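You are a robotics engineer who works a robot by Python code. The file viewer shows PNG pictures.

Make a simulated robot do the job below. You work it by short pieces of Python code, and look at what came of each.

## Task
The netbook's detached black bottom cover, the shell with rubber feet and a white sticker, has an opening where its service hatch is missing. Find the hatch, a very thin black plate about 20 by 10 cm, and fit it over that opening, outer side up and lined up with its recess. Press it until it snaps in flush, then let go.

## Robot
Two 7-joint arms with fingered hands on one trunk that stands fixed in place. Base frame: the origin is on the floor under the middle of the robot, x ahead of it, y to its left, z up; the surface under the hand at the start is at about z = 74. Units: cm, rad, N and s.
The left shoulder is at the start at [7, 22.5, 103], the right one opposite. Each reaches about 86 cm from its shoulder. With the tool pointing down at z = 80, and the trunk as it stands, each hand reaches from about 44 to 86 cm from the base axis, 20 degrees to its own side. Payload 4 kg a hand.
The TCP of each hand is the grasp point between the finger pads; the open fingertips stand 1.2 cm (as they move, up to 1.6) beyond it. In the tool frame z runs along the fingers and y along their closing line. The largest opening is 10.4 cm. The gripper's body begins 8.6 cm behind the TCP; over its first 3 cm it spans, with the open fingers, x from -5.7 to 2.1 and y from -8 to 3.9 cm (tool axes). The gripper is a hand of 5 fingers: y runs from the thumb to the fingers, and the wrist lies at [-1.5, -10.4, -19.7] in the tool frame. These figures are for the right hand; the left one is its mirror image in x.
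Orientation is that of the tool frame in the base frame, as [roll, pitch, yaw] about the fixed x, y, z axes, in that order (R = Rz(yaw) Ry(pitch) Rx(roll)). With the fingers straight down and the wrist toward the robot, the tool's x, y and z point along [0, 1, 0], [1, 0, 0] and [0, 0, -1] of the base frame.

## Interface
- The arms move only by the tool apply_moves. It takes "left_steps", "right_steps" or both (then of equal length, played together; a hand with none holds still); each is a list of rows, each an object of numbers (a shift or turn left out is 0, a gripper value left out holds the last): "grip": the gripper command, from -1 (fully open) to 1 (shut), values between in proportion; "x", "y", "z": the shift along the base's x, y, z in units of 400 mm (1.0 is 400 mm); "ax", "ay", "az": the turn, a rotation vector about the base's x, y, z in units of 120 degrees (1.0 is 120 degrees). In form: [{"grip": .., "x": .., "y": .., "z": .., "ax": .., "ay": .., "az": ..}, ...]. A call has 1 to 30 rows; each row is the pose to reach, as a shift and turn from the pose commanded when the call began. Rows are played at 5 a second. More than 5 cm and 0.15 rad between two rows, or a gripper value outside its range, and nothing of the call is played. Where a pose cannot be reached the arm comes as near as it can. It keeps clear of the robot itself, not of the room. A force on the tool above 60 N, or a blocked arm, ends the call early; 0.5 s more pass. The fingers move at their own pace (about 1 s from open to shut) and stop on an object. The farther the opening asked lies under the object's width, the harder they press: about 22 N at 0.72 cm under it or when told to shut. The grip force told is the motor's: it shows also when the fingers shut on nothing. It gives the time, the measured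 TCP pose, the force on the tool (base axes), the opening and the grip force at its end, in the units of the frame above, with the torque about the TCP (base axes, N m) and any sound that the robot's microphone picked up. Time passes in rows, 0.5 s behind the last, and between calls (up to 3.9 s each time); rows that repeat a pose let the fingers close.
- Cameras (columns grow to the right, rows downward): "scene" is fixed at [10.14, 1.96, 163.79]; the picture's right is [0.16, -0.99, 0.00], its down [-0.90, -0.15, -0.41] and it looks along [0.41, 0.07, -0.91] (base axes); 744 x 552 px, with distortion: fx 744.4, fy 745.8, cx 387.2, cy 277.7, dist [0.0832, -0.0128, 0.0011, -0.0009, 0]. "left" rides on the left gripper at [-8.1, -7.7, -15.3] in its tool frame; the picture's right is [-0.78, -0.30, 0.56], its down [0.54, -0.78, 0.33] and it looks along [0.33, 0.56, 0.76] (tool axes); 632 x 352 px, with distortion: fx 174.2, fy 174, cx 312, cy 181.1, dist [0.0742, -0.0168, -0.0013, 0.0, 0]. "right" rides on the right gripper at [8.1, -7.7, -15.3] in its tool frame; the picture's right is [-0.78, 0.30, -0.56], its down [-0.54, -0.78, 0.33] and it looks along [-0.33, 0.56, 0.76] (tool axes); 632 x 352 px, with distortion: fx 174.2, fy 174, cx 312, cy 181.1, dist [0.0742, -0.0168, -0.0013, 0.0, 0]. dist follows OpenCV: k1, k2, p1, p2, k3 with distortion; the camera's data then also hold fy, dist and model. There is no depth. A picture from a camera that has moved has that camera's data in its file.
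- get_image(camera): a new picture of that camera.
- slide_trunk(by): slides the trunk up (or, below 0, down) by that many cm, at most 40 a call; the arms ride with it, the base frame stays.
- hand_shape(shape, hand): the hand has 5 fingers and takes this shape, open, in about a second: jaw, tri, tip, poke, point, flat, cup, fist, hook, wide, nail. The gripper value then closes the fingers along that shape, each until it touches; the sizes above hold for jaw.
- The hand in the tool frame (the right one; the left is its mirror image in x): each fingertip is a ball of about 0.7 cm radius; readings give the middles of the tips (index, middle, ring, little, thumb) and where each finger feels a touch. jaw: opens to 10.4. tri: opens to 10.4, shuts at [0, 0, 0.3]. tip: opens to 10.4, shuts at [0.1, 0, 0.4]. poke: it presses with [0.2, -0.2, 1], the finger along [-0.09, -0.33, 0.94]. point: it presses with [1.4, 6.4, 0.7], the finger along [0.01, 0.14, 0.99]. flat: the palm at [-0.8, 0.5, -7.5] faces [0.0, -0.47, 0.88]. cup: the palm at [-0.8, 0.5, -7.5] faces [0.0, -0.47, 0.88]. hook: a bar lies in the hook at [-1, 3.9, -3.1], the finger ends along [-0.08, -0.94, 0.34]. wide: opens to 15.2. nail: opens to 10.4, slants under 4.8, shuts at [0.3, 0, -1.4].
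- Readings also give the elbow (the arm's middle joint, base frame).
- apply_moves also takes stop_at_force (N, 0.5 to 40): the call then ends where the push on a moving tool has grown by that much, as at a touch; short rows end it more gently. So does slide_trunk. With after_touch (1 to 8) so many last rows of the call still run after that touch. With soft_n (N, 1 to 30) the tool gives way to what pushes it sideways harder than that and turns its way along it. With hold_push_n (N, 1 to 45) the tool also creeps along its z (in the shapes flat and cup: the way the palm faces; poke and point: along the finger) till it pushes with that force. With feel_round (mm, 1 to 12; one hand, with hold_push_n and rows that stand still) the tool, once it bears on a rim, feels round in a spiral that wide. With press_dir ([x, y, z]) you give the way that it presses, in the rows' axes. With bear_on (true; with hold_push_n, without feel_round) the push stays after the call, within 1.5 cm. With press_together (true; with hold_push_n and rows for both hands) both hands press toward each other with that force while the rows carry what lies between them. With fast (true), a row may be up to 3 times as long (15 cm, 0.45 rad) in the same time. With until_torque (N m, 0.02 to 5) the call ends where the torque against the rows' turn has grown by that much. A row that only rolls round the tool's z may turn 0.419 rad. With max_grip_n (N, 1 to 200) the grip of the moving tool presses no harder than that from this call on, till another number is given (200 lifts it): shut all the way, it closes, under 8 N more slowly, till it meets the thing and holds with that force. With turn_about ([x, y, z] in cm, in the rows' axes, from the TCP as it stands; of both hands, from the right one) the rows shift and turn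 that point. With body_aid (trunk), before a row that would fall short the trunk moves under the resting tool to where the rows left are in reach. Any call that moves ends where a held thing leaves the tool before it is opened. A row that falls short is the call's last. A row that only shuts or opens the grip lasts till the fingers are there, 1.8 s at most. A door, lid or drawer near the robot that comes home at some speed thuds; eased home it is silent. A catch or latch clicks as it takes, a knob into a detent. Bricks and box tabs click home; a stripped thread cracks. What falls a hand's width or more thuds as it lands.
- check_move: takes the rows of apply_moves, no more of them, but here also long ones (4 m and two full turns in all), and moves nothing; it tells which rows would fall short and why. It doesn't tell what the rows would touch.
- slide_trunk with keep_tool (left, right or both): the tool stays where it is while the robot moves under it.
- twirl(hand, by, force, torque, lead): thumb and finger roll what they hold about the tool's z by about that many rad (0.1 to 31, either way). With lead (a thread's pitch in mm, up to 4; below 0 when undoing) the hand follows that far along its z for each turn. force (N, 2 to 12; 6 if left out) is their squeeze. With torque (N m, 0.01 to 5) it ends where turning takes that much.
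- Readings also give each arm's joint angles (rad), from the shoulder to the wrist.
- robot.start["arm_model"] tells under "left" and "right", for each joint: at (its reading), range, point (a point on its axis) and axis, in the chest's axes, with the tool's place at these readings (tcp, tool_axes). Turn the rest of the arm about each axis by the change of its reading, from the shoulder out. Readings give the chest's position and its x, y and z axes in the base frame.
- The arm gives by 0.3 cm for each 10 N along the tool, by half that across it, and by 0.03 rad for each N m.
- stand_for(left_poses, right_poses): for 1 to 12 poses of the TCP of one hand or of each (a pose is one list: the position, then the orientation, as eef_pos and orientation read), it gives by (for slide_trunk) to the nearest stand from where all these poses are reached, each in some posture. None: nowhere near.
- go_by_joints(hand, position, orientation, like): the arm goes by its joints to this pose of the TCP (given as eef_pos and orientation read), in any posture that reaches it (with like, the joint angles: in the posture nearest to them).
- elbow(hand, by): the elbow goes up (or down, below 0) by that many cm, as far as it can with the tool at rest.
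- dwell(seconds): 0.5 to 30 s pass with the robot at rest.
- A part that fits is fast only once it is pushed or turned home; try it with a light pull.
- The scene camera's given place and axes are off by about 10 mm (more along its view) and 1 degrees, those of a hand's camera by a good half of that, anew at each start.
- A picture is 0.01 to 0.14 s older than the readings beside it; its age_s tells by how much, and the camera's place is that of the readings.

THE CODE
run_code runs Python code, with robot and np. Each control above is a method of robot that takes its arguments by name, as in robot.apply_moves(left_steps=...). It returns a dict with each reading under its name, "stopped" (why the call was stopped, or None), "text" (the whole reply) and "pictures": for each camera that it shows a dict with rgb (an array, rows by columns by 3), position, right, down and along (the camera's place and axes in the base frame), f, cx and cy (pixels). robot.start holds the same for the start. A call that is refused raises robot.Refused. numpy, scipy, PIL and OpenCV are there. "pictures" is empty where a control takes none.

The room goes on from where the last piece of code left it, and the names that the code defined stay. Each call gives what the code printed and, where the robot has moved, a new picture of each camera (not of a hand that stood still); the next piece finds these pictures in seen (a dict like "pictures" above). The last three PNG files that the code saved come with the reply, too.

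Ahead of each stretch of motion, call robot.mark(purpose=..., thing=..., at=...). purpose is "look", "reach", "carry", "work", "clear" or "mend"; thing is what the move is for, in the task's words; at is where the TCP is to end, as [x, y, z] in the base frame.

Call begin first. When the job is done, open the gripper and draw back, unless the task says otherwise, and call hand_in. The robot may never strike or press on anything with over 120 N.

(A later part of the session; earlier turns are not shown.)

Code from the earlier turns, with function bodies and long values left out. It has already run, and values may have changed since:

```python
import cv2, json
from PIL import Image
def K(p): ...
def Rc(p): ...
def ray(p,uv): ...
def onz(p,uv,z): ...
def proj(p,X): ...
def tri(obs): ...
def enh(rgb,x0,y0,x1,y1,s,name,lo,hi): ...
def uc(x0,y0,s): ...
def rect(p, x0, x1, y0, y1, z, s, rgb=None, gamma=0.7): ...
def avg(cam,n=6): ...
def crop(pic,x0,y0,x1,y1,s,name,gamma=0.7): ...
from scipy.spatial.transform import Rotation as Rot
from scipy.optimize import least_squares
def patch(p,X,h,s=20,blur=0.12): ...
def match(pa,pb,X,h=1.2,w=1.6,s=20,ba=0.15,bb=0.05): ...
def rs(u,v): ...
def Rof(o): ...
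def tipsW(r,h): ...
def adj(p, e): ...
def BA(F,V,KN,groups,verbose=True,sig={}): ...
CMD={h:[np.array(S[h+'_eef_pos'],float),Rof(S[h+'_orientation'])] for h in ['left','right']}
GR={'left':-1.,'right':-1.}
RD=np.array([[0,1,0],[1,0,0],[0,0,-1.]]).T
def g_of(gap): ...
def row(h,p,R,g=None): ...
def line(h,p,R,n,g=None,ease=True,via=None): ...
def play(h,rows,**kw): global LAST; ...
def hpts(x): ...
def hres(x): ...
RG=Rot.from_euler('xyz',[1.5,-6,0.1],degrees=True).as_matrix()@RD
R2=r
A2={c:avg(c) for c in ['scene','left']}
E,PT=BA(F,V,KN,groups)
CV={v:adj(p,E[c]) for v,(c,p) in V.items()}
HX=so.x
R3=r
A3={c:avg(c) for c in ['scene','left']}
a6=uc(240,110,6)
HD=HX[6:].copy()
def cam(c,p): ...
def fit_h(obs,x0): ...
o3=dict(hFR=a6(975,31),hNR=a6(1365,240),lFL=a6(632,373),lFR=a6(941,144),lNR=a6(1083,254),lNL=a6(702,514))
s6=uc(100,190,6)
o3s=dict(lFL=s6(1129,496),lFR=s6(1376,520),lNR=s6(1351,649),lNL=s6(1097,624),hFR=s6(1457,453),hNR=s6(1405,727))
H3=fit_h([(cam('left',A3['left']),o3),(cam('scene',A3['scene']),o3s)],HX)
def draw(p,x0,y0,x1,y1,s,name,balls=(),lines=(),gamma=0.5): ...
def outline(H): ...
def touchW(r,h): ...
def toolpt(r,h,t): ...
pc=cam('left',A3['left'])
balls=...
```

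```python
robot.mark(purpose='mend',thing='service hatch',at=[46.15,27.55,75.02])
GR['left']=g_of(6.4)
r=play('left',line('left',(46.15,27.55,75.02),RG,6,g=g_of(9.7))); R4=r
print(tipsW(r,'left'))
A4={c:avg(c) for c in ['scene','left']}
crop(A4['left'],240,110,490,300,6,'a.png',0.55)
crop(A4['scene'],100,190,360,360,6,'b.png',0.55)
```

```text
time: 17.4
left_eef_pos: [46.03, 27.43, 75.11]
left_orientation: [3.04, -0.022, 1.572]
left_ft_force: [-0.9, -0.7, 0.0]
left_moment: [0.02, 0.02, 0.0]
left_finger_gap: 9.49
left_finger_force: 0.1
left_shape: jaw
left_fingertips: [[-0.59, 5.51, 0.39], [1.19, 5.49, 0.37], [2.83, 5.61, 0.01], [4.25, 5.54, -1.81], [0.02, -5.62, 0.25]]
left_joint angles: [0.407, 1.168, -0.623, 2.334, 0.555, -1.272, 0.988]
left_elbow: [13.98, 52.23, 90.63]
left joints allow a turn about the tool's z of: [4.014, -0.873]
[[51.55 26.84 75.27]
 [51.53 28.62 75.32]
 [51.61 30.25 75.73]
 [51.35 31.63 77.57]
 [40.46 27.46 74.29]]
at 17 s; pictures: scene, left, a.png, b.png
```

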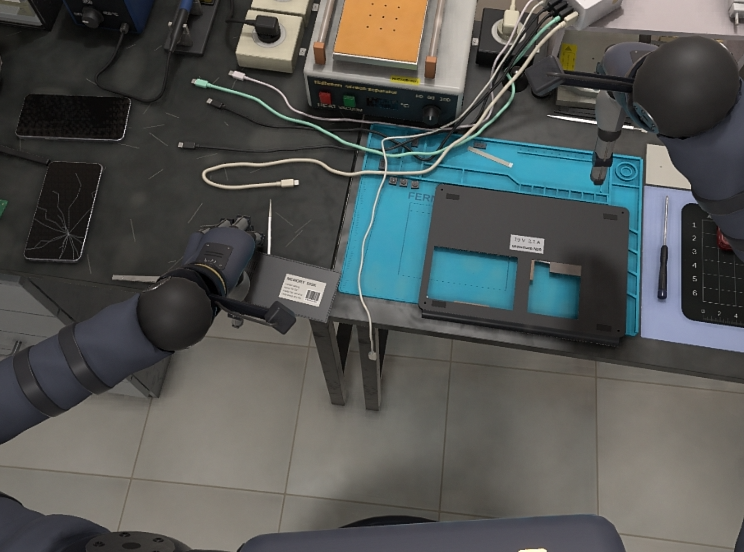

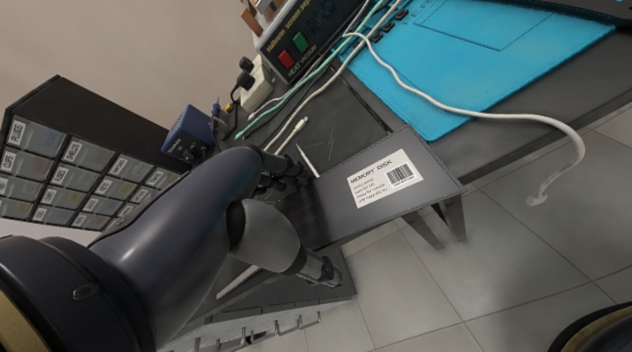

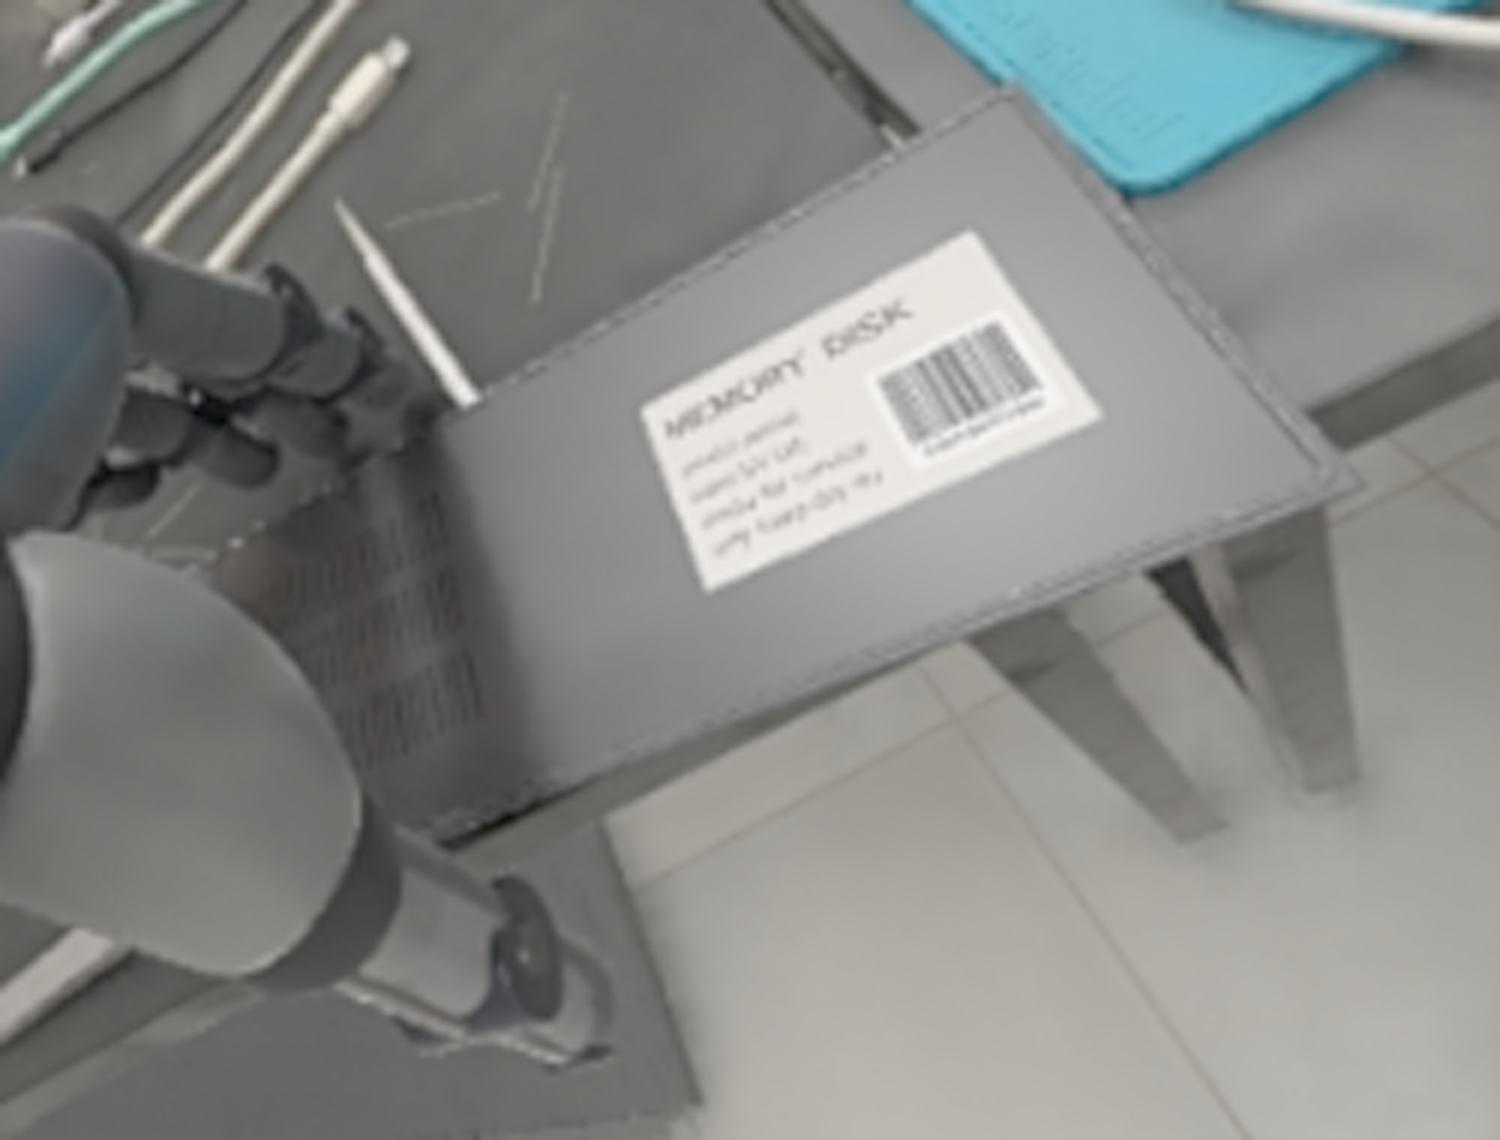

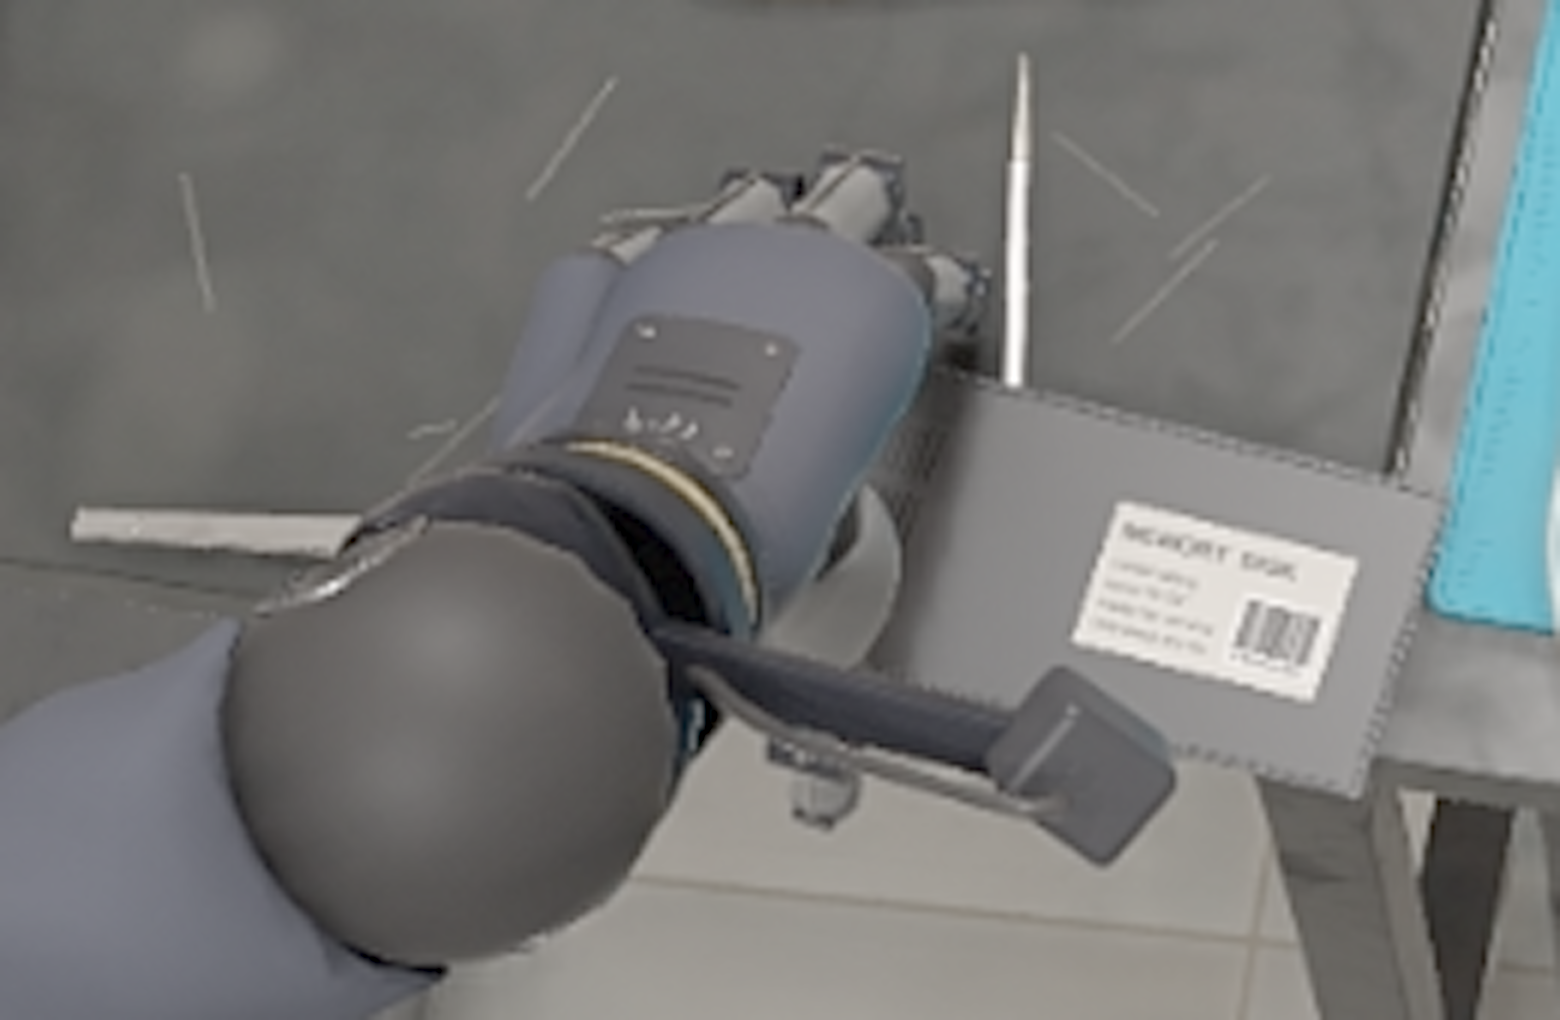

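```python
o4=dict(hFR=a6(1014,78),hNR=a6(1368,486),lFL=a6(638,408),lFR=a6(972,228),lNR=a6(1103,415),lNL=a6(707,595))
o4s=dict(lFL=s6(1117,500),lFR=s6(1359,559),lNR=s6(1311,703),lNL=s6(1069,642),hFR=s6(1447,493),hNR=s6(1358,799))
H4a=fit_h([(cam('left',A4['left']),o4)],HX)
H4=fit_h([(cam('left',A4['left']),o4),(cam('scene',A4['scene']),o4s)],HX)
print(hpts(np.r_[H4,HD]))
print(CMD['left'][0])
draw(cam('left',A4['left']),240,110,490,300,6,'a.png',[(T,.7,(255,0,0)) for T in tipsW(R4,'left')],[(outline(H4),(0,255,0))])
```

```text
pose [46.74 25.54 74.68  0.23  0.13 -5.17] sd [0.03 0.01 0.06 0.62 0.63 0.26] cost 6.3
pose [46.78 25.52 74.64  0.88 -0.49 -5.04] sd [0.03 0.01 0.06 0.52 0.54 0.21] cost 17.0
{'hFL': array([51.25, 34.62, 74.82]), 'hFR': array([49.59, 15.78, 74.53]), 'hNR': array([42.3 , 16.42, 74.47]), 'hNL': array([43.96, 35.26, 74.76]), 'lFL': array([48.21, 22.91, 74.62]), 'lFR': array([47.73, 17.45, 74.54]), 'lNR': array([44.29, 17.76, 74.51]), 'lNL': array([44.77, 23.21, 74.59])}
[46.15 27.55 75.02]
at 17 s; pictures: a.png
```

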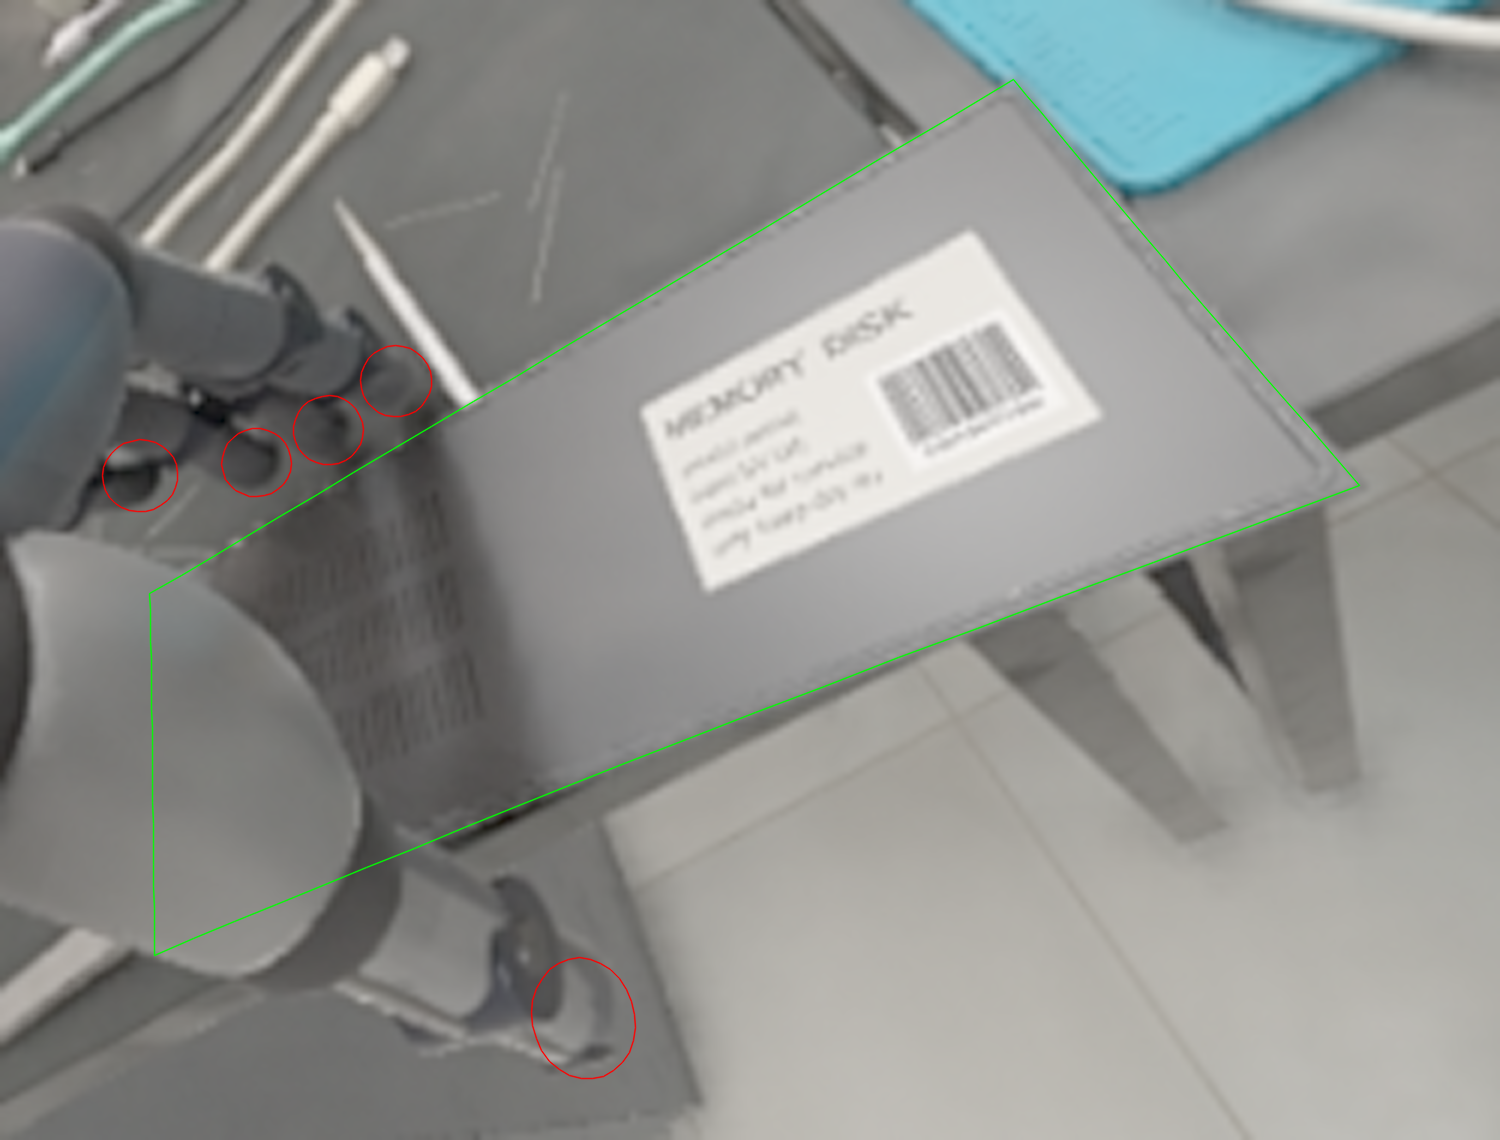

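```python
RG2=Rot.from_euler('xyz',[0.8,-2,-5.1],degrees=True).as_matrix()@RD
robot.mark(purpose='mend',thing='service hatch',at=[47.0,28.1,75.0])
rows=line('left',(47.0,28.1,75.35),RG2,4)
rows+=[row('left',(47.0,28.1,z),RG2,g_of(8.3)) for z in [75.35,75.3,75.25,75.2,75.15,75.1,75.05,75.0,74.95,74.9,74.85,74.8]]
r=play('left',rows,stop_at_force=1.5); R5=r
print(r['stopped']); print(tipsW(r,'left'))
A5={c:avg(c) for c in ['scene','left']}
draw(cam('left',A5['left']),240,110,490,300,6,'a.png',[(T,.7,(255,0,0)) for T in tipsW(R5,'left')],[(outline(H4),(0,255,0))])
```

```text
time: 21.9
left_eef_pos: [47.12, 28.11, 74.97]
left_orientation: [3.102, -0.017, 1.485]
left_ft_force: [0.0, -0.3, 1.1]
left_moment: [-0.01, -0.04, -0.01]
left_finger_gap: 8.24
left_finger_force: 0.0
left_shape: jaw
left_fingertips: [[-0.6, 4.89, 0.48], [1.15, 4.9, 0.39], [2.64, 4.92, -0.01], [4.32, 4.99, -1.51], [-0.03, -4.98, 0.2]]
left_touch: [-, [0.65, 5.0, 1.2], -, -, -]
left_joint angles: [0.456, 1.176, -0.62, 2.253, 0.71, -1.22, 0.833]
left_elbow: [14.59, 52.51, 91.34]
left joints allow a turn about the tool's z of: [3.84, -0.873]
stopped in row 16 (left hand): the force on the tool changed by as much as was asked; the commanded pose now lies on the row's line, as far along as the tool got
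stopped in row 16 (left hand): the force on the tool changed by as much as was asked; the commanded pose now lies on the row's line, as far along as the tool got
[[51.96 27.1  74.67]
 [52.11 28.84 74.79]
 [52.24 30.32 75.22]
 [52.4  31.96 76.75]
 [42.17 28.51 74.57]]
at 22 s; pictures: scene, left, a.png
```

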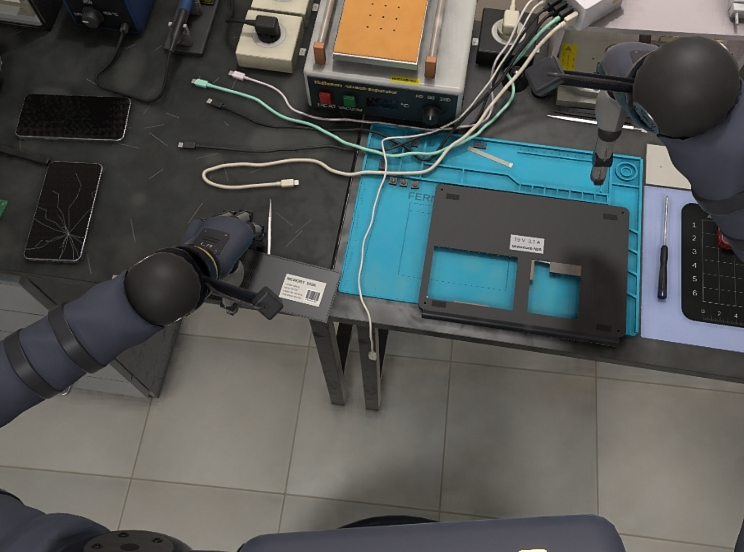

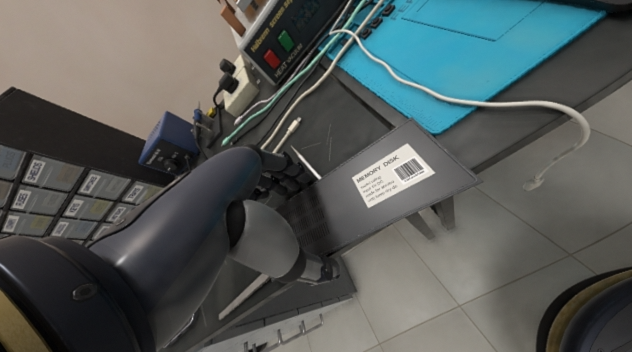

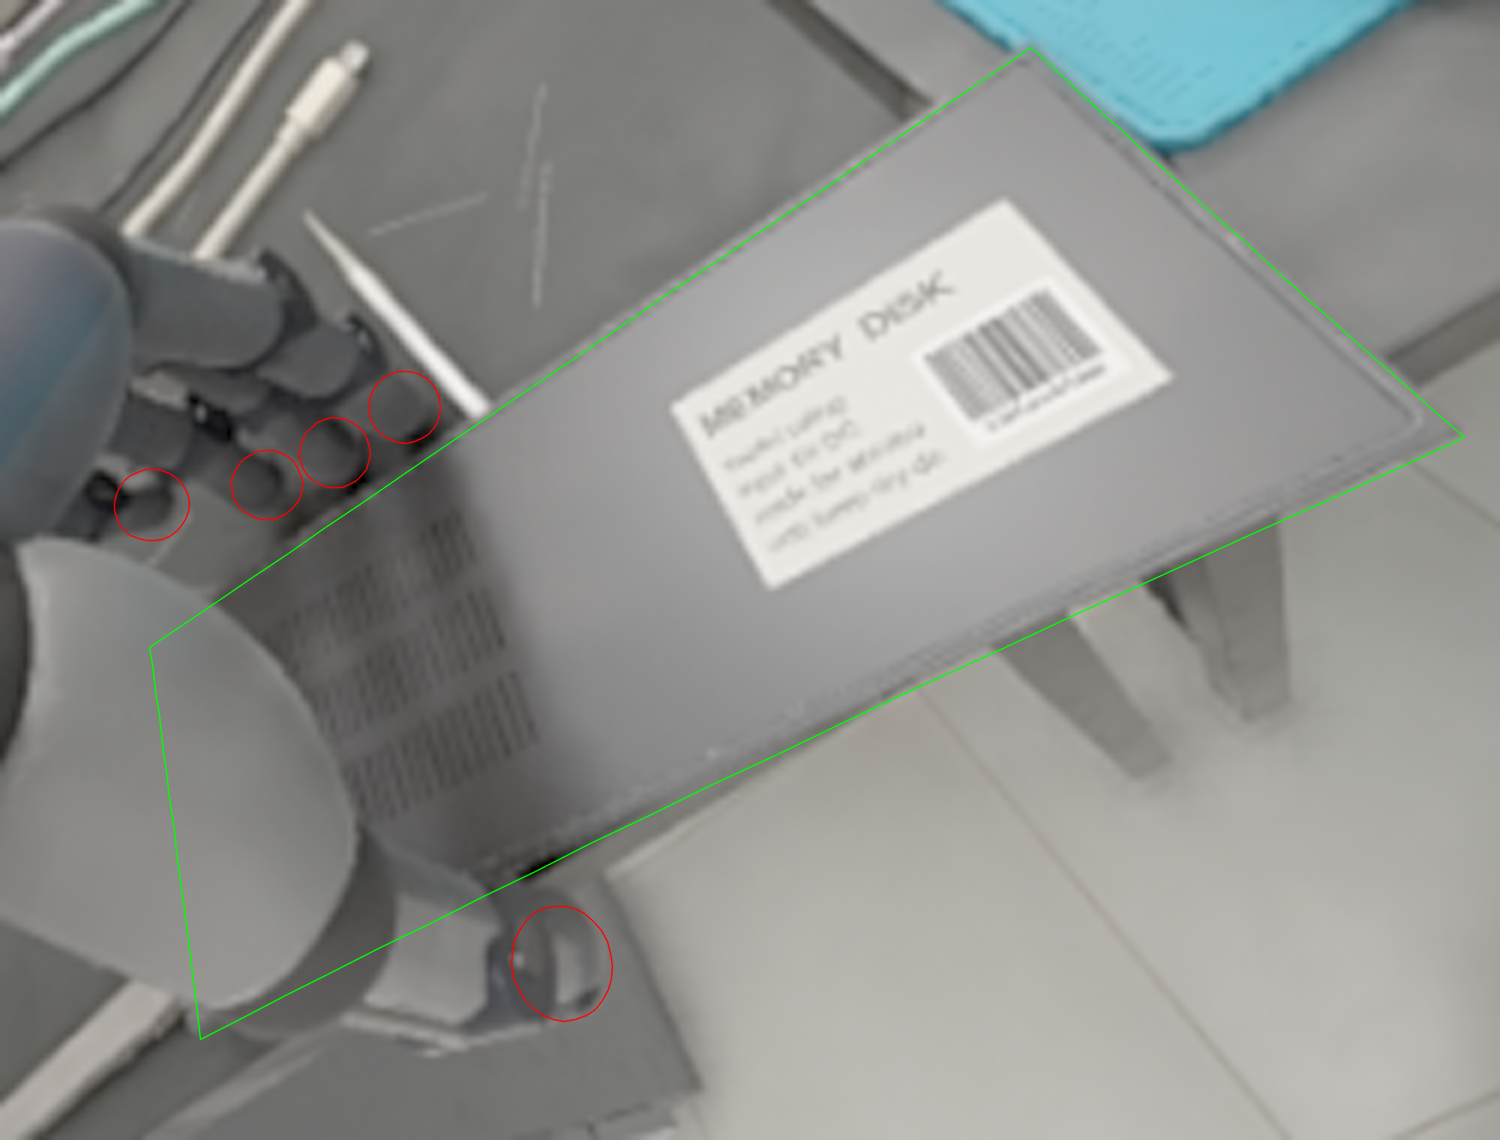

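```python
robot.mark(purpose='reach',thing='service hatch',at=[47.0,28.1,74.97])
CMD['left']=[np.array([47.0,28.1,74.93]),RG2]
p=CMD['left'][0]
r=play('left',[row('left',p,RG2,1.0)]*3,max_grip_n=4); R6=r
print(tipsW(r,'left'))
A6={c:avg(c) for c in ['scene','left']}
draw(cam('left',A6['left']),240,110,490,300,6,'a.png',[(T,.7,(255,0,0)) for T in tipsW(R6,'left')],[(outline(H4),(0,255,0))])
```

```text
time: 23.4
left_eef_pos: [47.09, 28.11, 75.02]
left_orientation: [3.102, -0.017, 1.485]
left_ft_force: [-0.6, 0.6, 1.8]
left_mean force: [-0.37, -0.13, 1.25]
left_moment: [0.02, -0.04, -0.01]
left_finger_gap: 6.52
left_finger_force: 4.3
left_shape: jaw
left_fingertips: [[-0.67, 3.94, 0.37], [1.16, 4.05, 0.44], [2.65, 3.45, -0.08], [4.32, 3.69, -1.27], [-0.01, -4.21, 0.25]]
left_touch: [[-0.69, 3.6, 0.77], [1.0, 3.7, 0.95], -, -, [-0.06, -3.72, 0.07]]
left_joint angles: [0.457, 1.178, -0.62, 2.253, 0.714, -1.22, 0.833]
left_elbow: [14.59, 52.51, 91.34]
left joints allow a turn about the tool's z of: [3.84, -0.873]
[[50.97 27.11 74.79]
 [51.24 28.92 74.76]
 [50.75 30.45 75.28]
 [51.08 32.08 76.51]
 [42.91 28.47 74.6 ]]
at 23 s; pictures: scene, left, a.png
```

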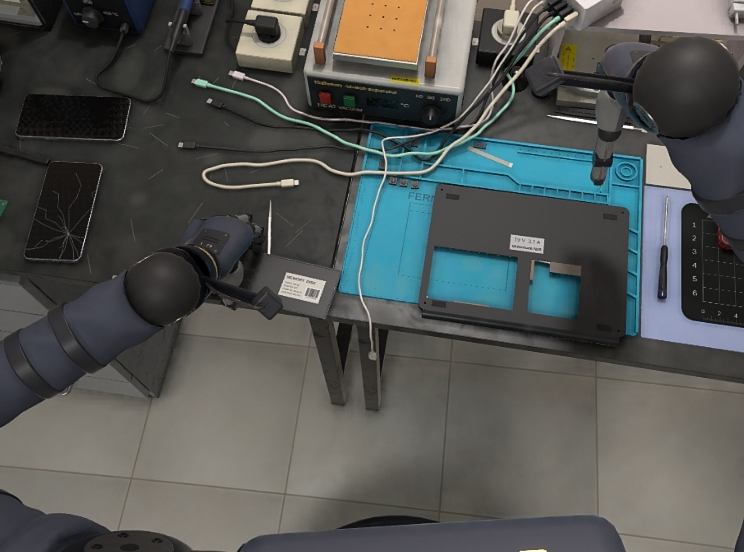

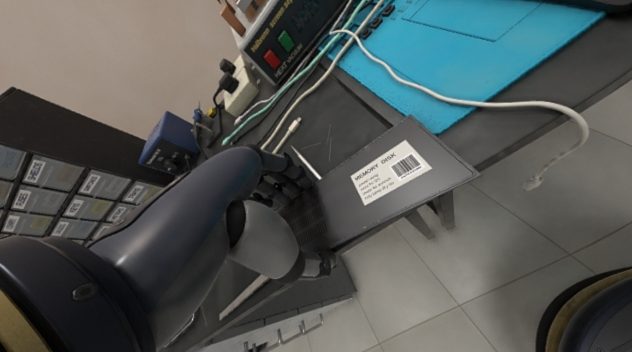

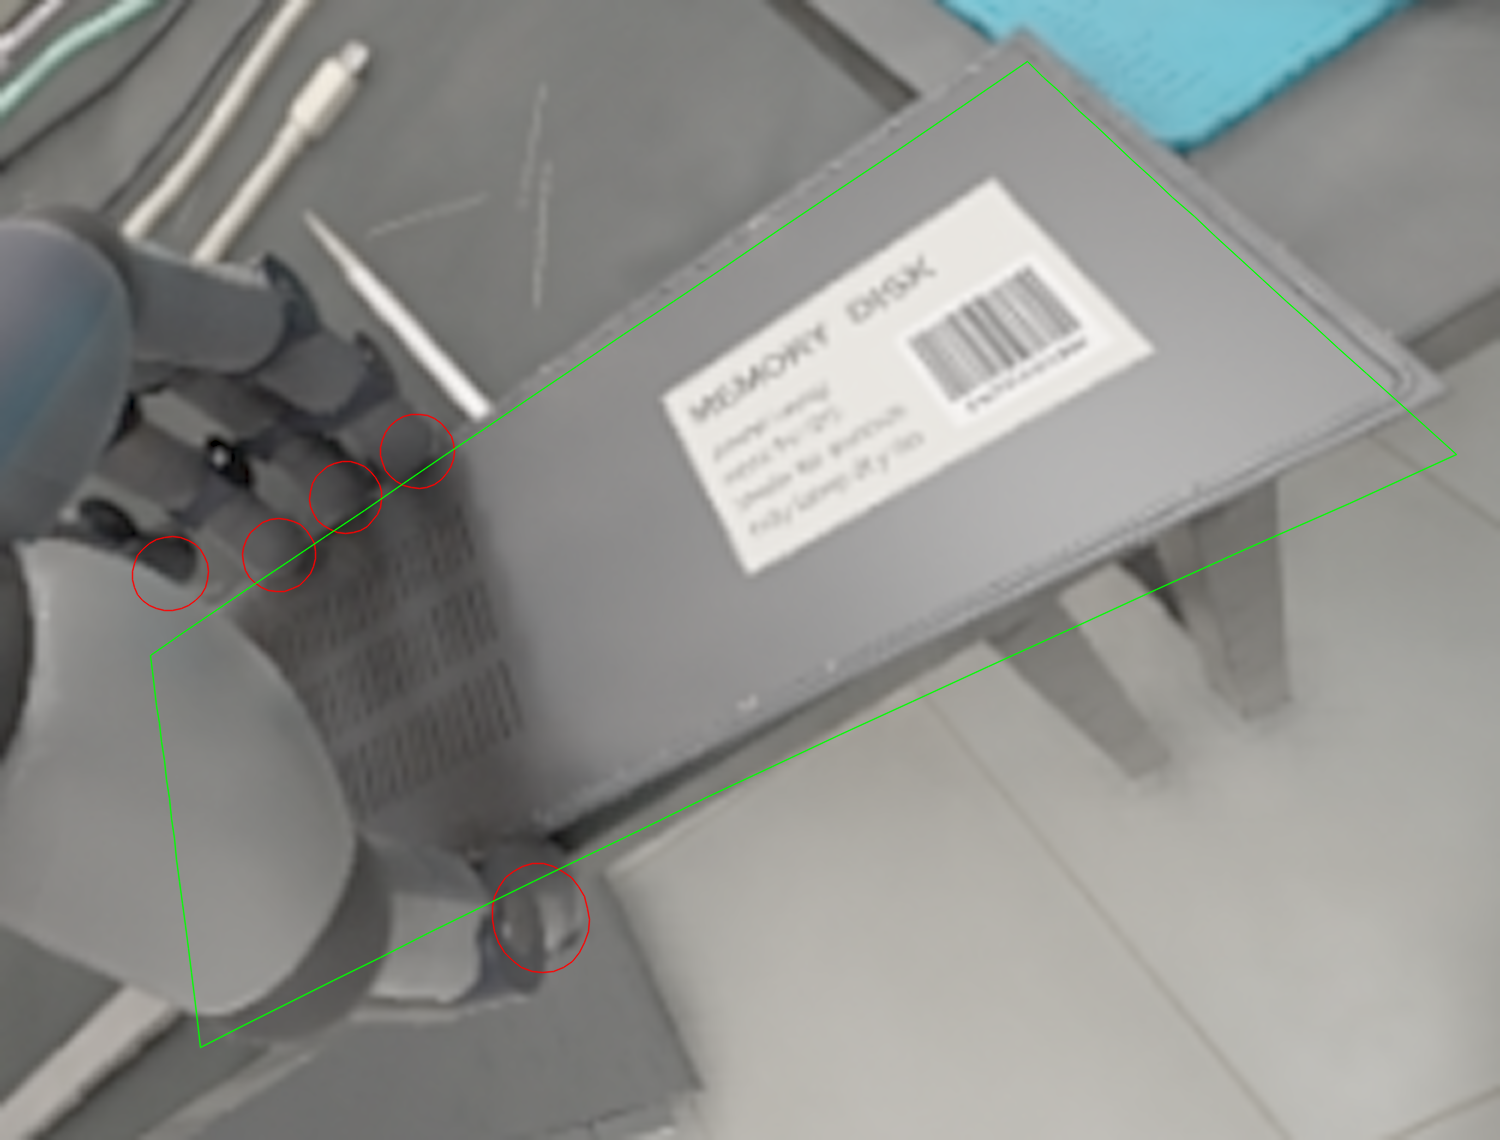

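```python
from scipy.ndimage import map_coordinates, gaussian_filter1d
def edge_pts(p,A,B,n=24,w=3.0,sign=0,t0=0.1,t1=0.9,chan=None,minc=8):
    # sub-pixel edge points along the 3D segment A-B; the normal points to the left of A->B in the picture
    g=p['rgb'].astype(np.float32); g=g.mean(2) if chan is None else g@np.array(chan,np.float32)
    out=[]
    for t in np.linspace(t0,t1,n):
        X=np.array(A)*(1-t)+np.array(B)*t; u=proj(p,[X,X+0.01*(np.array(B)-A)]); d=u[1]-u[0]; d/=np.linalg.norm(d); nn=np.array([d[1],-d[0]])
        if not(4<u[0,0]<g.shape[1]-4 and 4<u[0,1]<g.shape[0]-4): continue
        s=np.arange(-w,w+.01,0.1); v=np.mean([map_coordinates(g,[u[0,1]+s*nn[1]+k*d[1],u[0,0]+s*nn[0]+k*d[0]],order=1) for k in (-1,-.5,0,.5,1)],0)
        dv=gaussian_filter1d(v,4,order=1)*10; e=np.abs(dv) if sign==0 else dv*sign
        i=np.argmax(e)
        if e[i]<minc or i<4 or i>len(s)-5: continue
        j=slice(max(i-10,0),i+11); ww=np.clip(e[j]-0.3*e[i],0,None); out.append(u[0]+nn*(s[j]*ww).sum()/ww.sum())
    return np.array(out).reshape(-1,2)
def line_res(p,uv,A,B):
    if len(uv)==0: return np.zeros(0)
    n=np.cross(np.array(A)-p['position'],np.array(B)-p['position']); n/=np.linalg.norm(n)
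    return ray(p,uv)@n*p['f']
LAB=[('lFL','lFR'),('lFR','lNR'),('lNR','lNL'),('lNL','lFL')]
def fit_label(ps_,x0,quiet=False):
    x=np.array(x0[:6])
    for w in (4,2.5,2):
        h=hpts(np.r_[x,HD]); ed=[(p,a,b,edge_pts(p,h[a],h[b],w=w,sign=-1,minc=20)) for p in ps_ for a,b in LAB]
        def f(x):
            h=hpts(np.r_[x,HD]); return np.concatenate([line_res(p,uv,h[a],h[b]) for p,a,b,uv in ed])/0.15
        so=least_squares(f,x,loss='soft_l1'); x=so.x
    if not quiet: print('label pose',x,'rms',np.sqrt(np.mean(so.fun**2))*0.15,len(so.fun))
    return x
def inhand(H,r,h='left'):
    R=Rof(r[h+'_orientation']); Rh=Rot.from_euler('xyz',H[3:6],degrees=True).as_matrix()
    return R.T@(H[:3]-r[h+'_eef_pos']), Rot.from_matrix(RD@R.T@Rh).as_euler('xyz',degrees=True)
o6=dict(hFR=a6(1024,24),hNR=a6(1452,391),lFL=a6(659,398),lFR=a6(994,176),lNR=a6(1156,351),lNL=a6(750,577))
H6=fit_h([(cam('left',A6['left']),o6)],H4)
H6l=fit_label([cam('left',A6['left'])],H6)
print(inhand(H6,R6),inhand(H6l,R6))
for n,A,H in [(2,A2,HX),(4,A4,H4),(5,A5,H4)]: fit_label([cam('left',A['left'])],H)
```

```text
pose [47.14 25.4  74.91 -2.62  4.79 -5.98] sd [0.03 0.01 0.06 0.57 0.56 0.26] cost 4.3
label pose [47.22 25.4  74.81 -2.2   5.35 -5.83] rms 0.038309398880141114 96
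(array([-2.69,  0.28,  0.07]), array([-3.64,  7.03, -1.15])) (array([-2.69,  0.35,  0.18]), array([-3.21,  7.6 , -1.01]))
label pose [45.71 25.06 74.65  1.82 -5.19  0.26] rms 0.03830875060747228 96
label pose [46.84 25.54 74.58  0.93  0.26 -5.23] rms 0.04699534187681986 96
label pose [46.97 25.5  74.55  1.08  0.26 -5.3 ] rms 0.03671490919403508 96
at 23 s; pictures: none, as the robot has not moved
```

```python
robot.mark(purpose='carry',thing='service hatch',at=[47.3,28.1,78.0])
r=play('left',line('left',(47.3,28.1,78.0),RG2,6)); R7=r
A7={c:avg(c) for c in ['left']}
H7=H6l.copy(); H7[:3]+=np.array(R7['left_eef_pos'])-R6['left_eef_pos']
draw(cam('left',A7['left']),240,110,490,300,6,'a.png',[(T,.7,(255,0,0)) for T in tipsW(R7,'left')],[(outline(H7),(0,255,0))])
H7=fit_label([cam('left',A7['left'])],H7); print(inhand(H7,R7))
```

```text
time: 25.2
left_eef_pos: [47.13, 28.19, 77.81]
left_orientation: [3.103, -0.017, 1.485]
left_ft_force: [-0.2, -0.9, 0.3]
left_moment: [0.0, -0.02, 0.01]
left_finger_gap: 4.05
left_finger_force: 0.0
left_shape: jaw
left_fingertips: [[-0.65, 2.57, 0.34], [1.14, 2.78, 0.35], [2.65, 2.3, 0.02], [4.29, 2.6, -1.2], [-0.13, -2.71, 0.37]]
left_joint angles: [0.524, 1.178, -0.59, 2.269, 0.791, -1.288, 0.812]
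left_elbow: [15.29, 52.64, 91.7]
left joints allow a turn about the tool's z of: [3.84, -1.92]
stopped in row 6 (left hand): the held thing left the tool; the commanded pose is now the measured one
label pose [47.36 25.1  77.87  1.29  6.68 -7.18] rms 0.040916597414747104 24
(array([-3.06,  0.5 , -0.09]), array([ 0.22,  8.85, -2.39]))
at 26 s; pictures: scene, left, a.png
```

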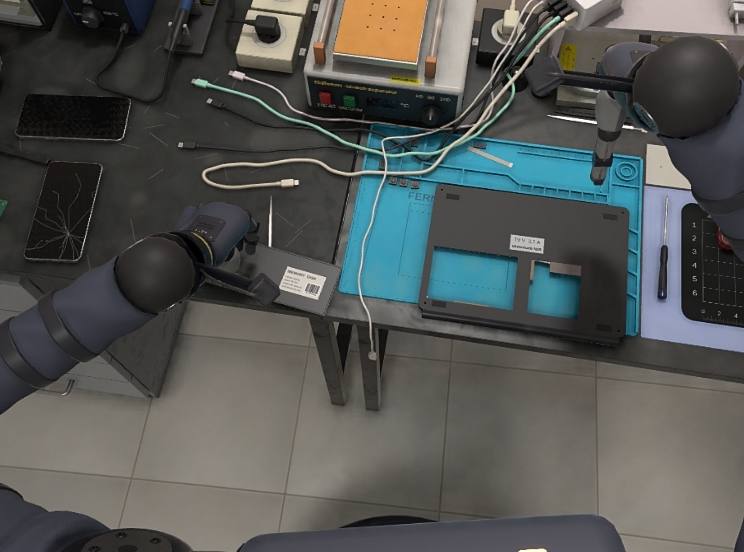

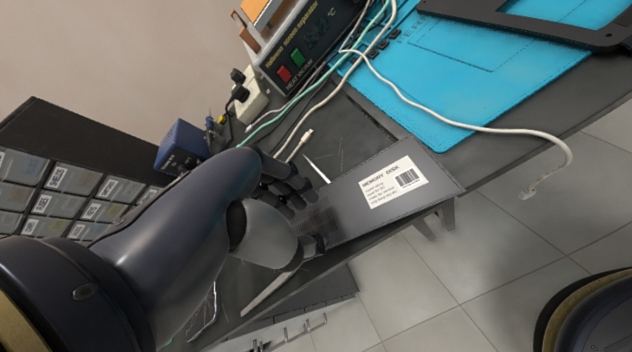

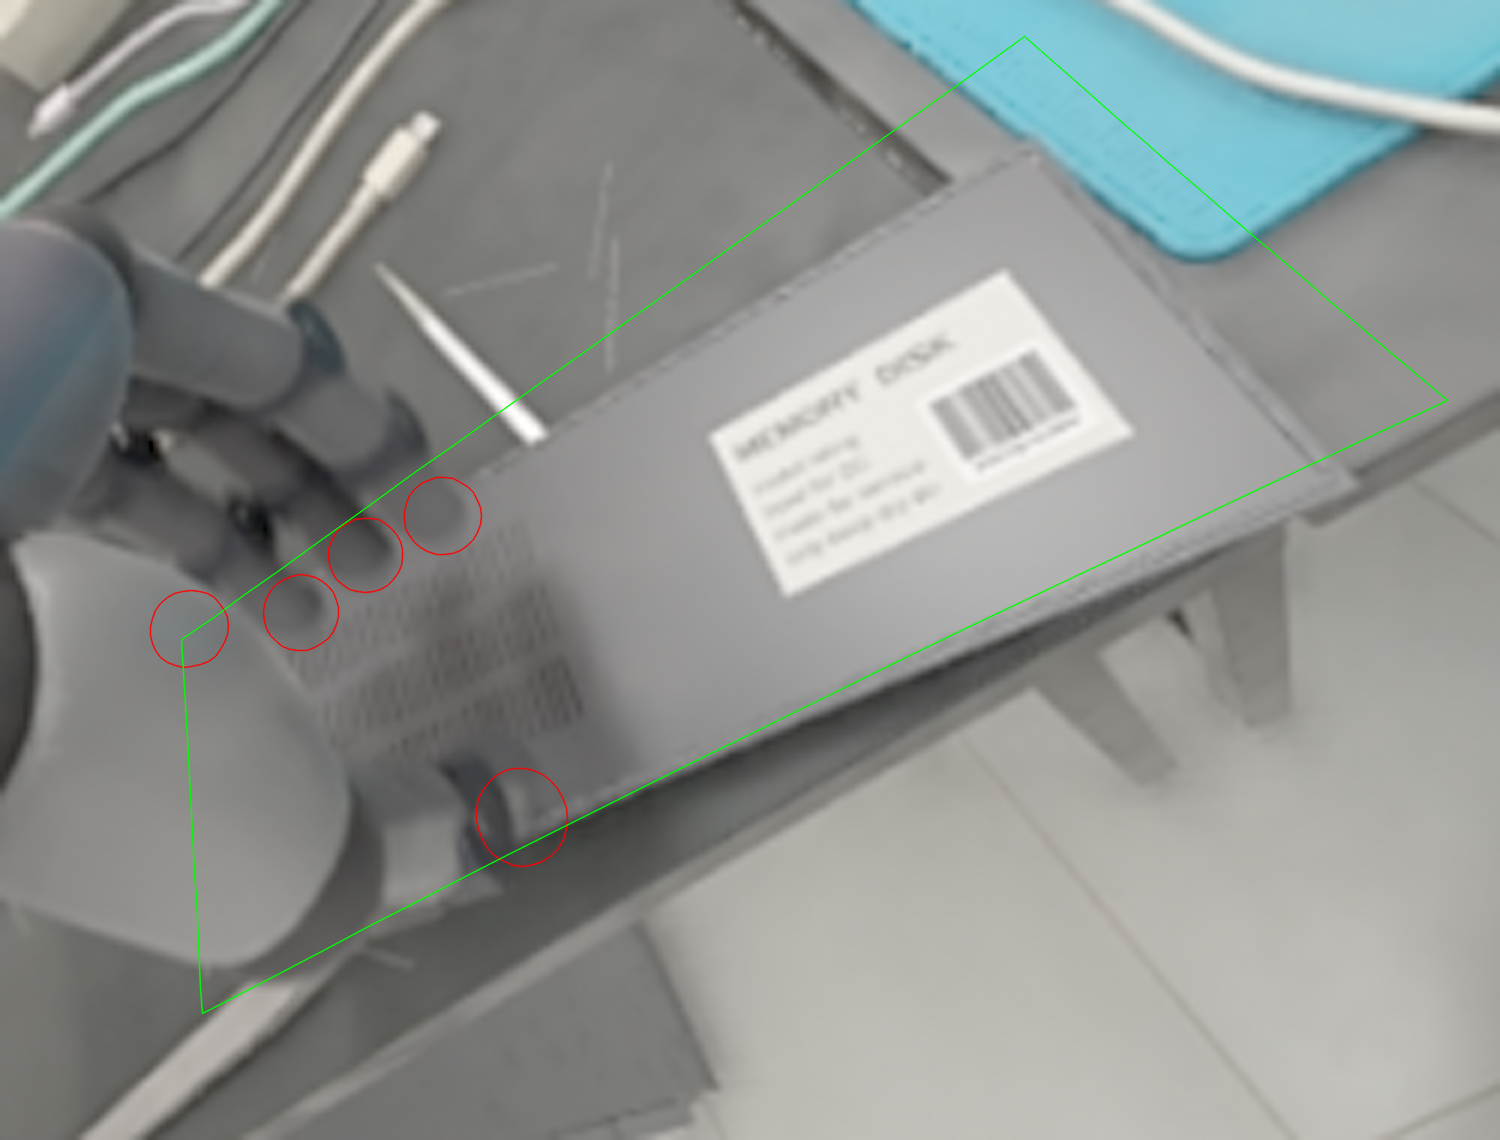

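```python
A7['scene']=avg('scene')
o7=dict(hFR=a6(1038,133),hNR=a6(1360,488),lFL=a6(706,434),lFR=a6(1005,269),lNR=a6(1135,433),lNL=a6(787,598))
H7=fit_h([(cam('left',A7['left']),o7)],H4)
H7=fit_label([cam('left',A7['left'])],H7); print(hpts(np.r_[H7,HD]))
crop(A7['scene'],100,190,360,360,6,'a.png',0.55)
Image.fromarray(np.vstack([rect(cam(c,A7[c]),40,62,10,47,74.3,30,gamma=0.55) for c in ['scene','left']])).save('b.png')
```

```text
pose [48.05 25.65 74.83  0.17  1.83 -7.83] sd [0.04 0.01 0.09 0.82 0.81 0.3 ] cost 3.2
label pose [48.13 25.65 74.64 -0.12  3.   -7.85] rms 0.03391219588502627 96
{'hFL': array([53.04, 34.52, 74.43]), 'hFR': array([50.45, 15.78, 74.47]), 'hNR': array([43.22, 16.78, 74.85]), 'hNL': array([45.8 , 35.52, 74.81]), 'lFL': array([49.43, 22.97, 74.56]), 'lFR': array([48.68, 17.54, 74.57]), 'lNR': array([45.26, 18.01, 74.75]), 'lNL': array([46.01, 23.44, 74.74])}
at 27 s; pictures: a.png, b.png
```

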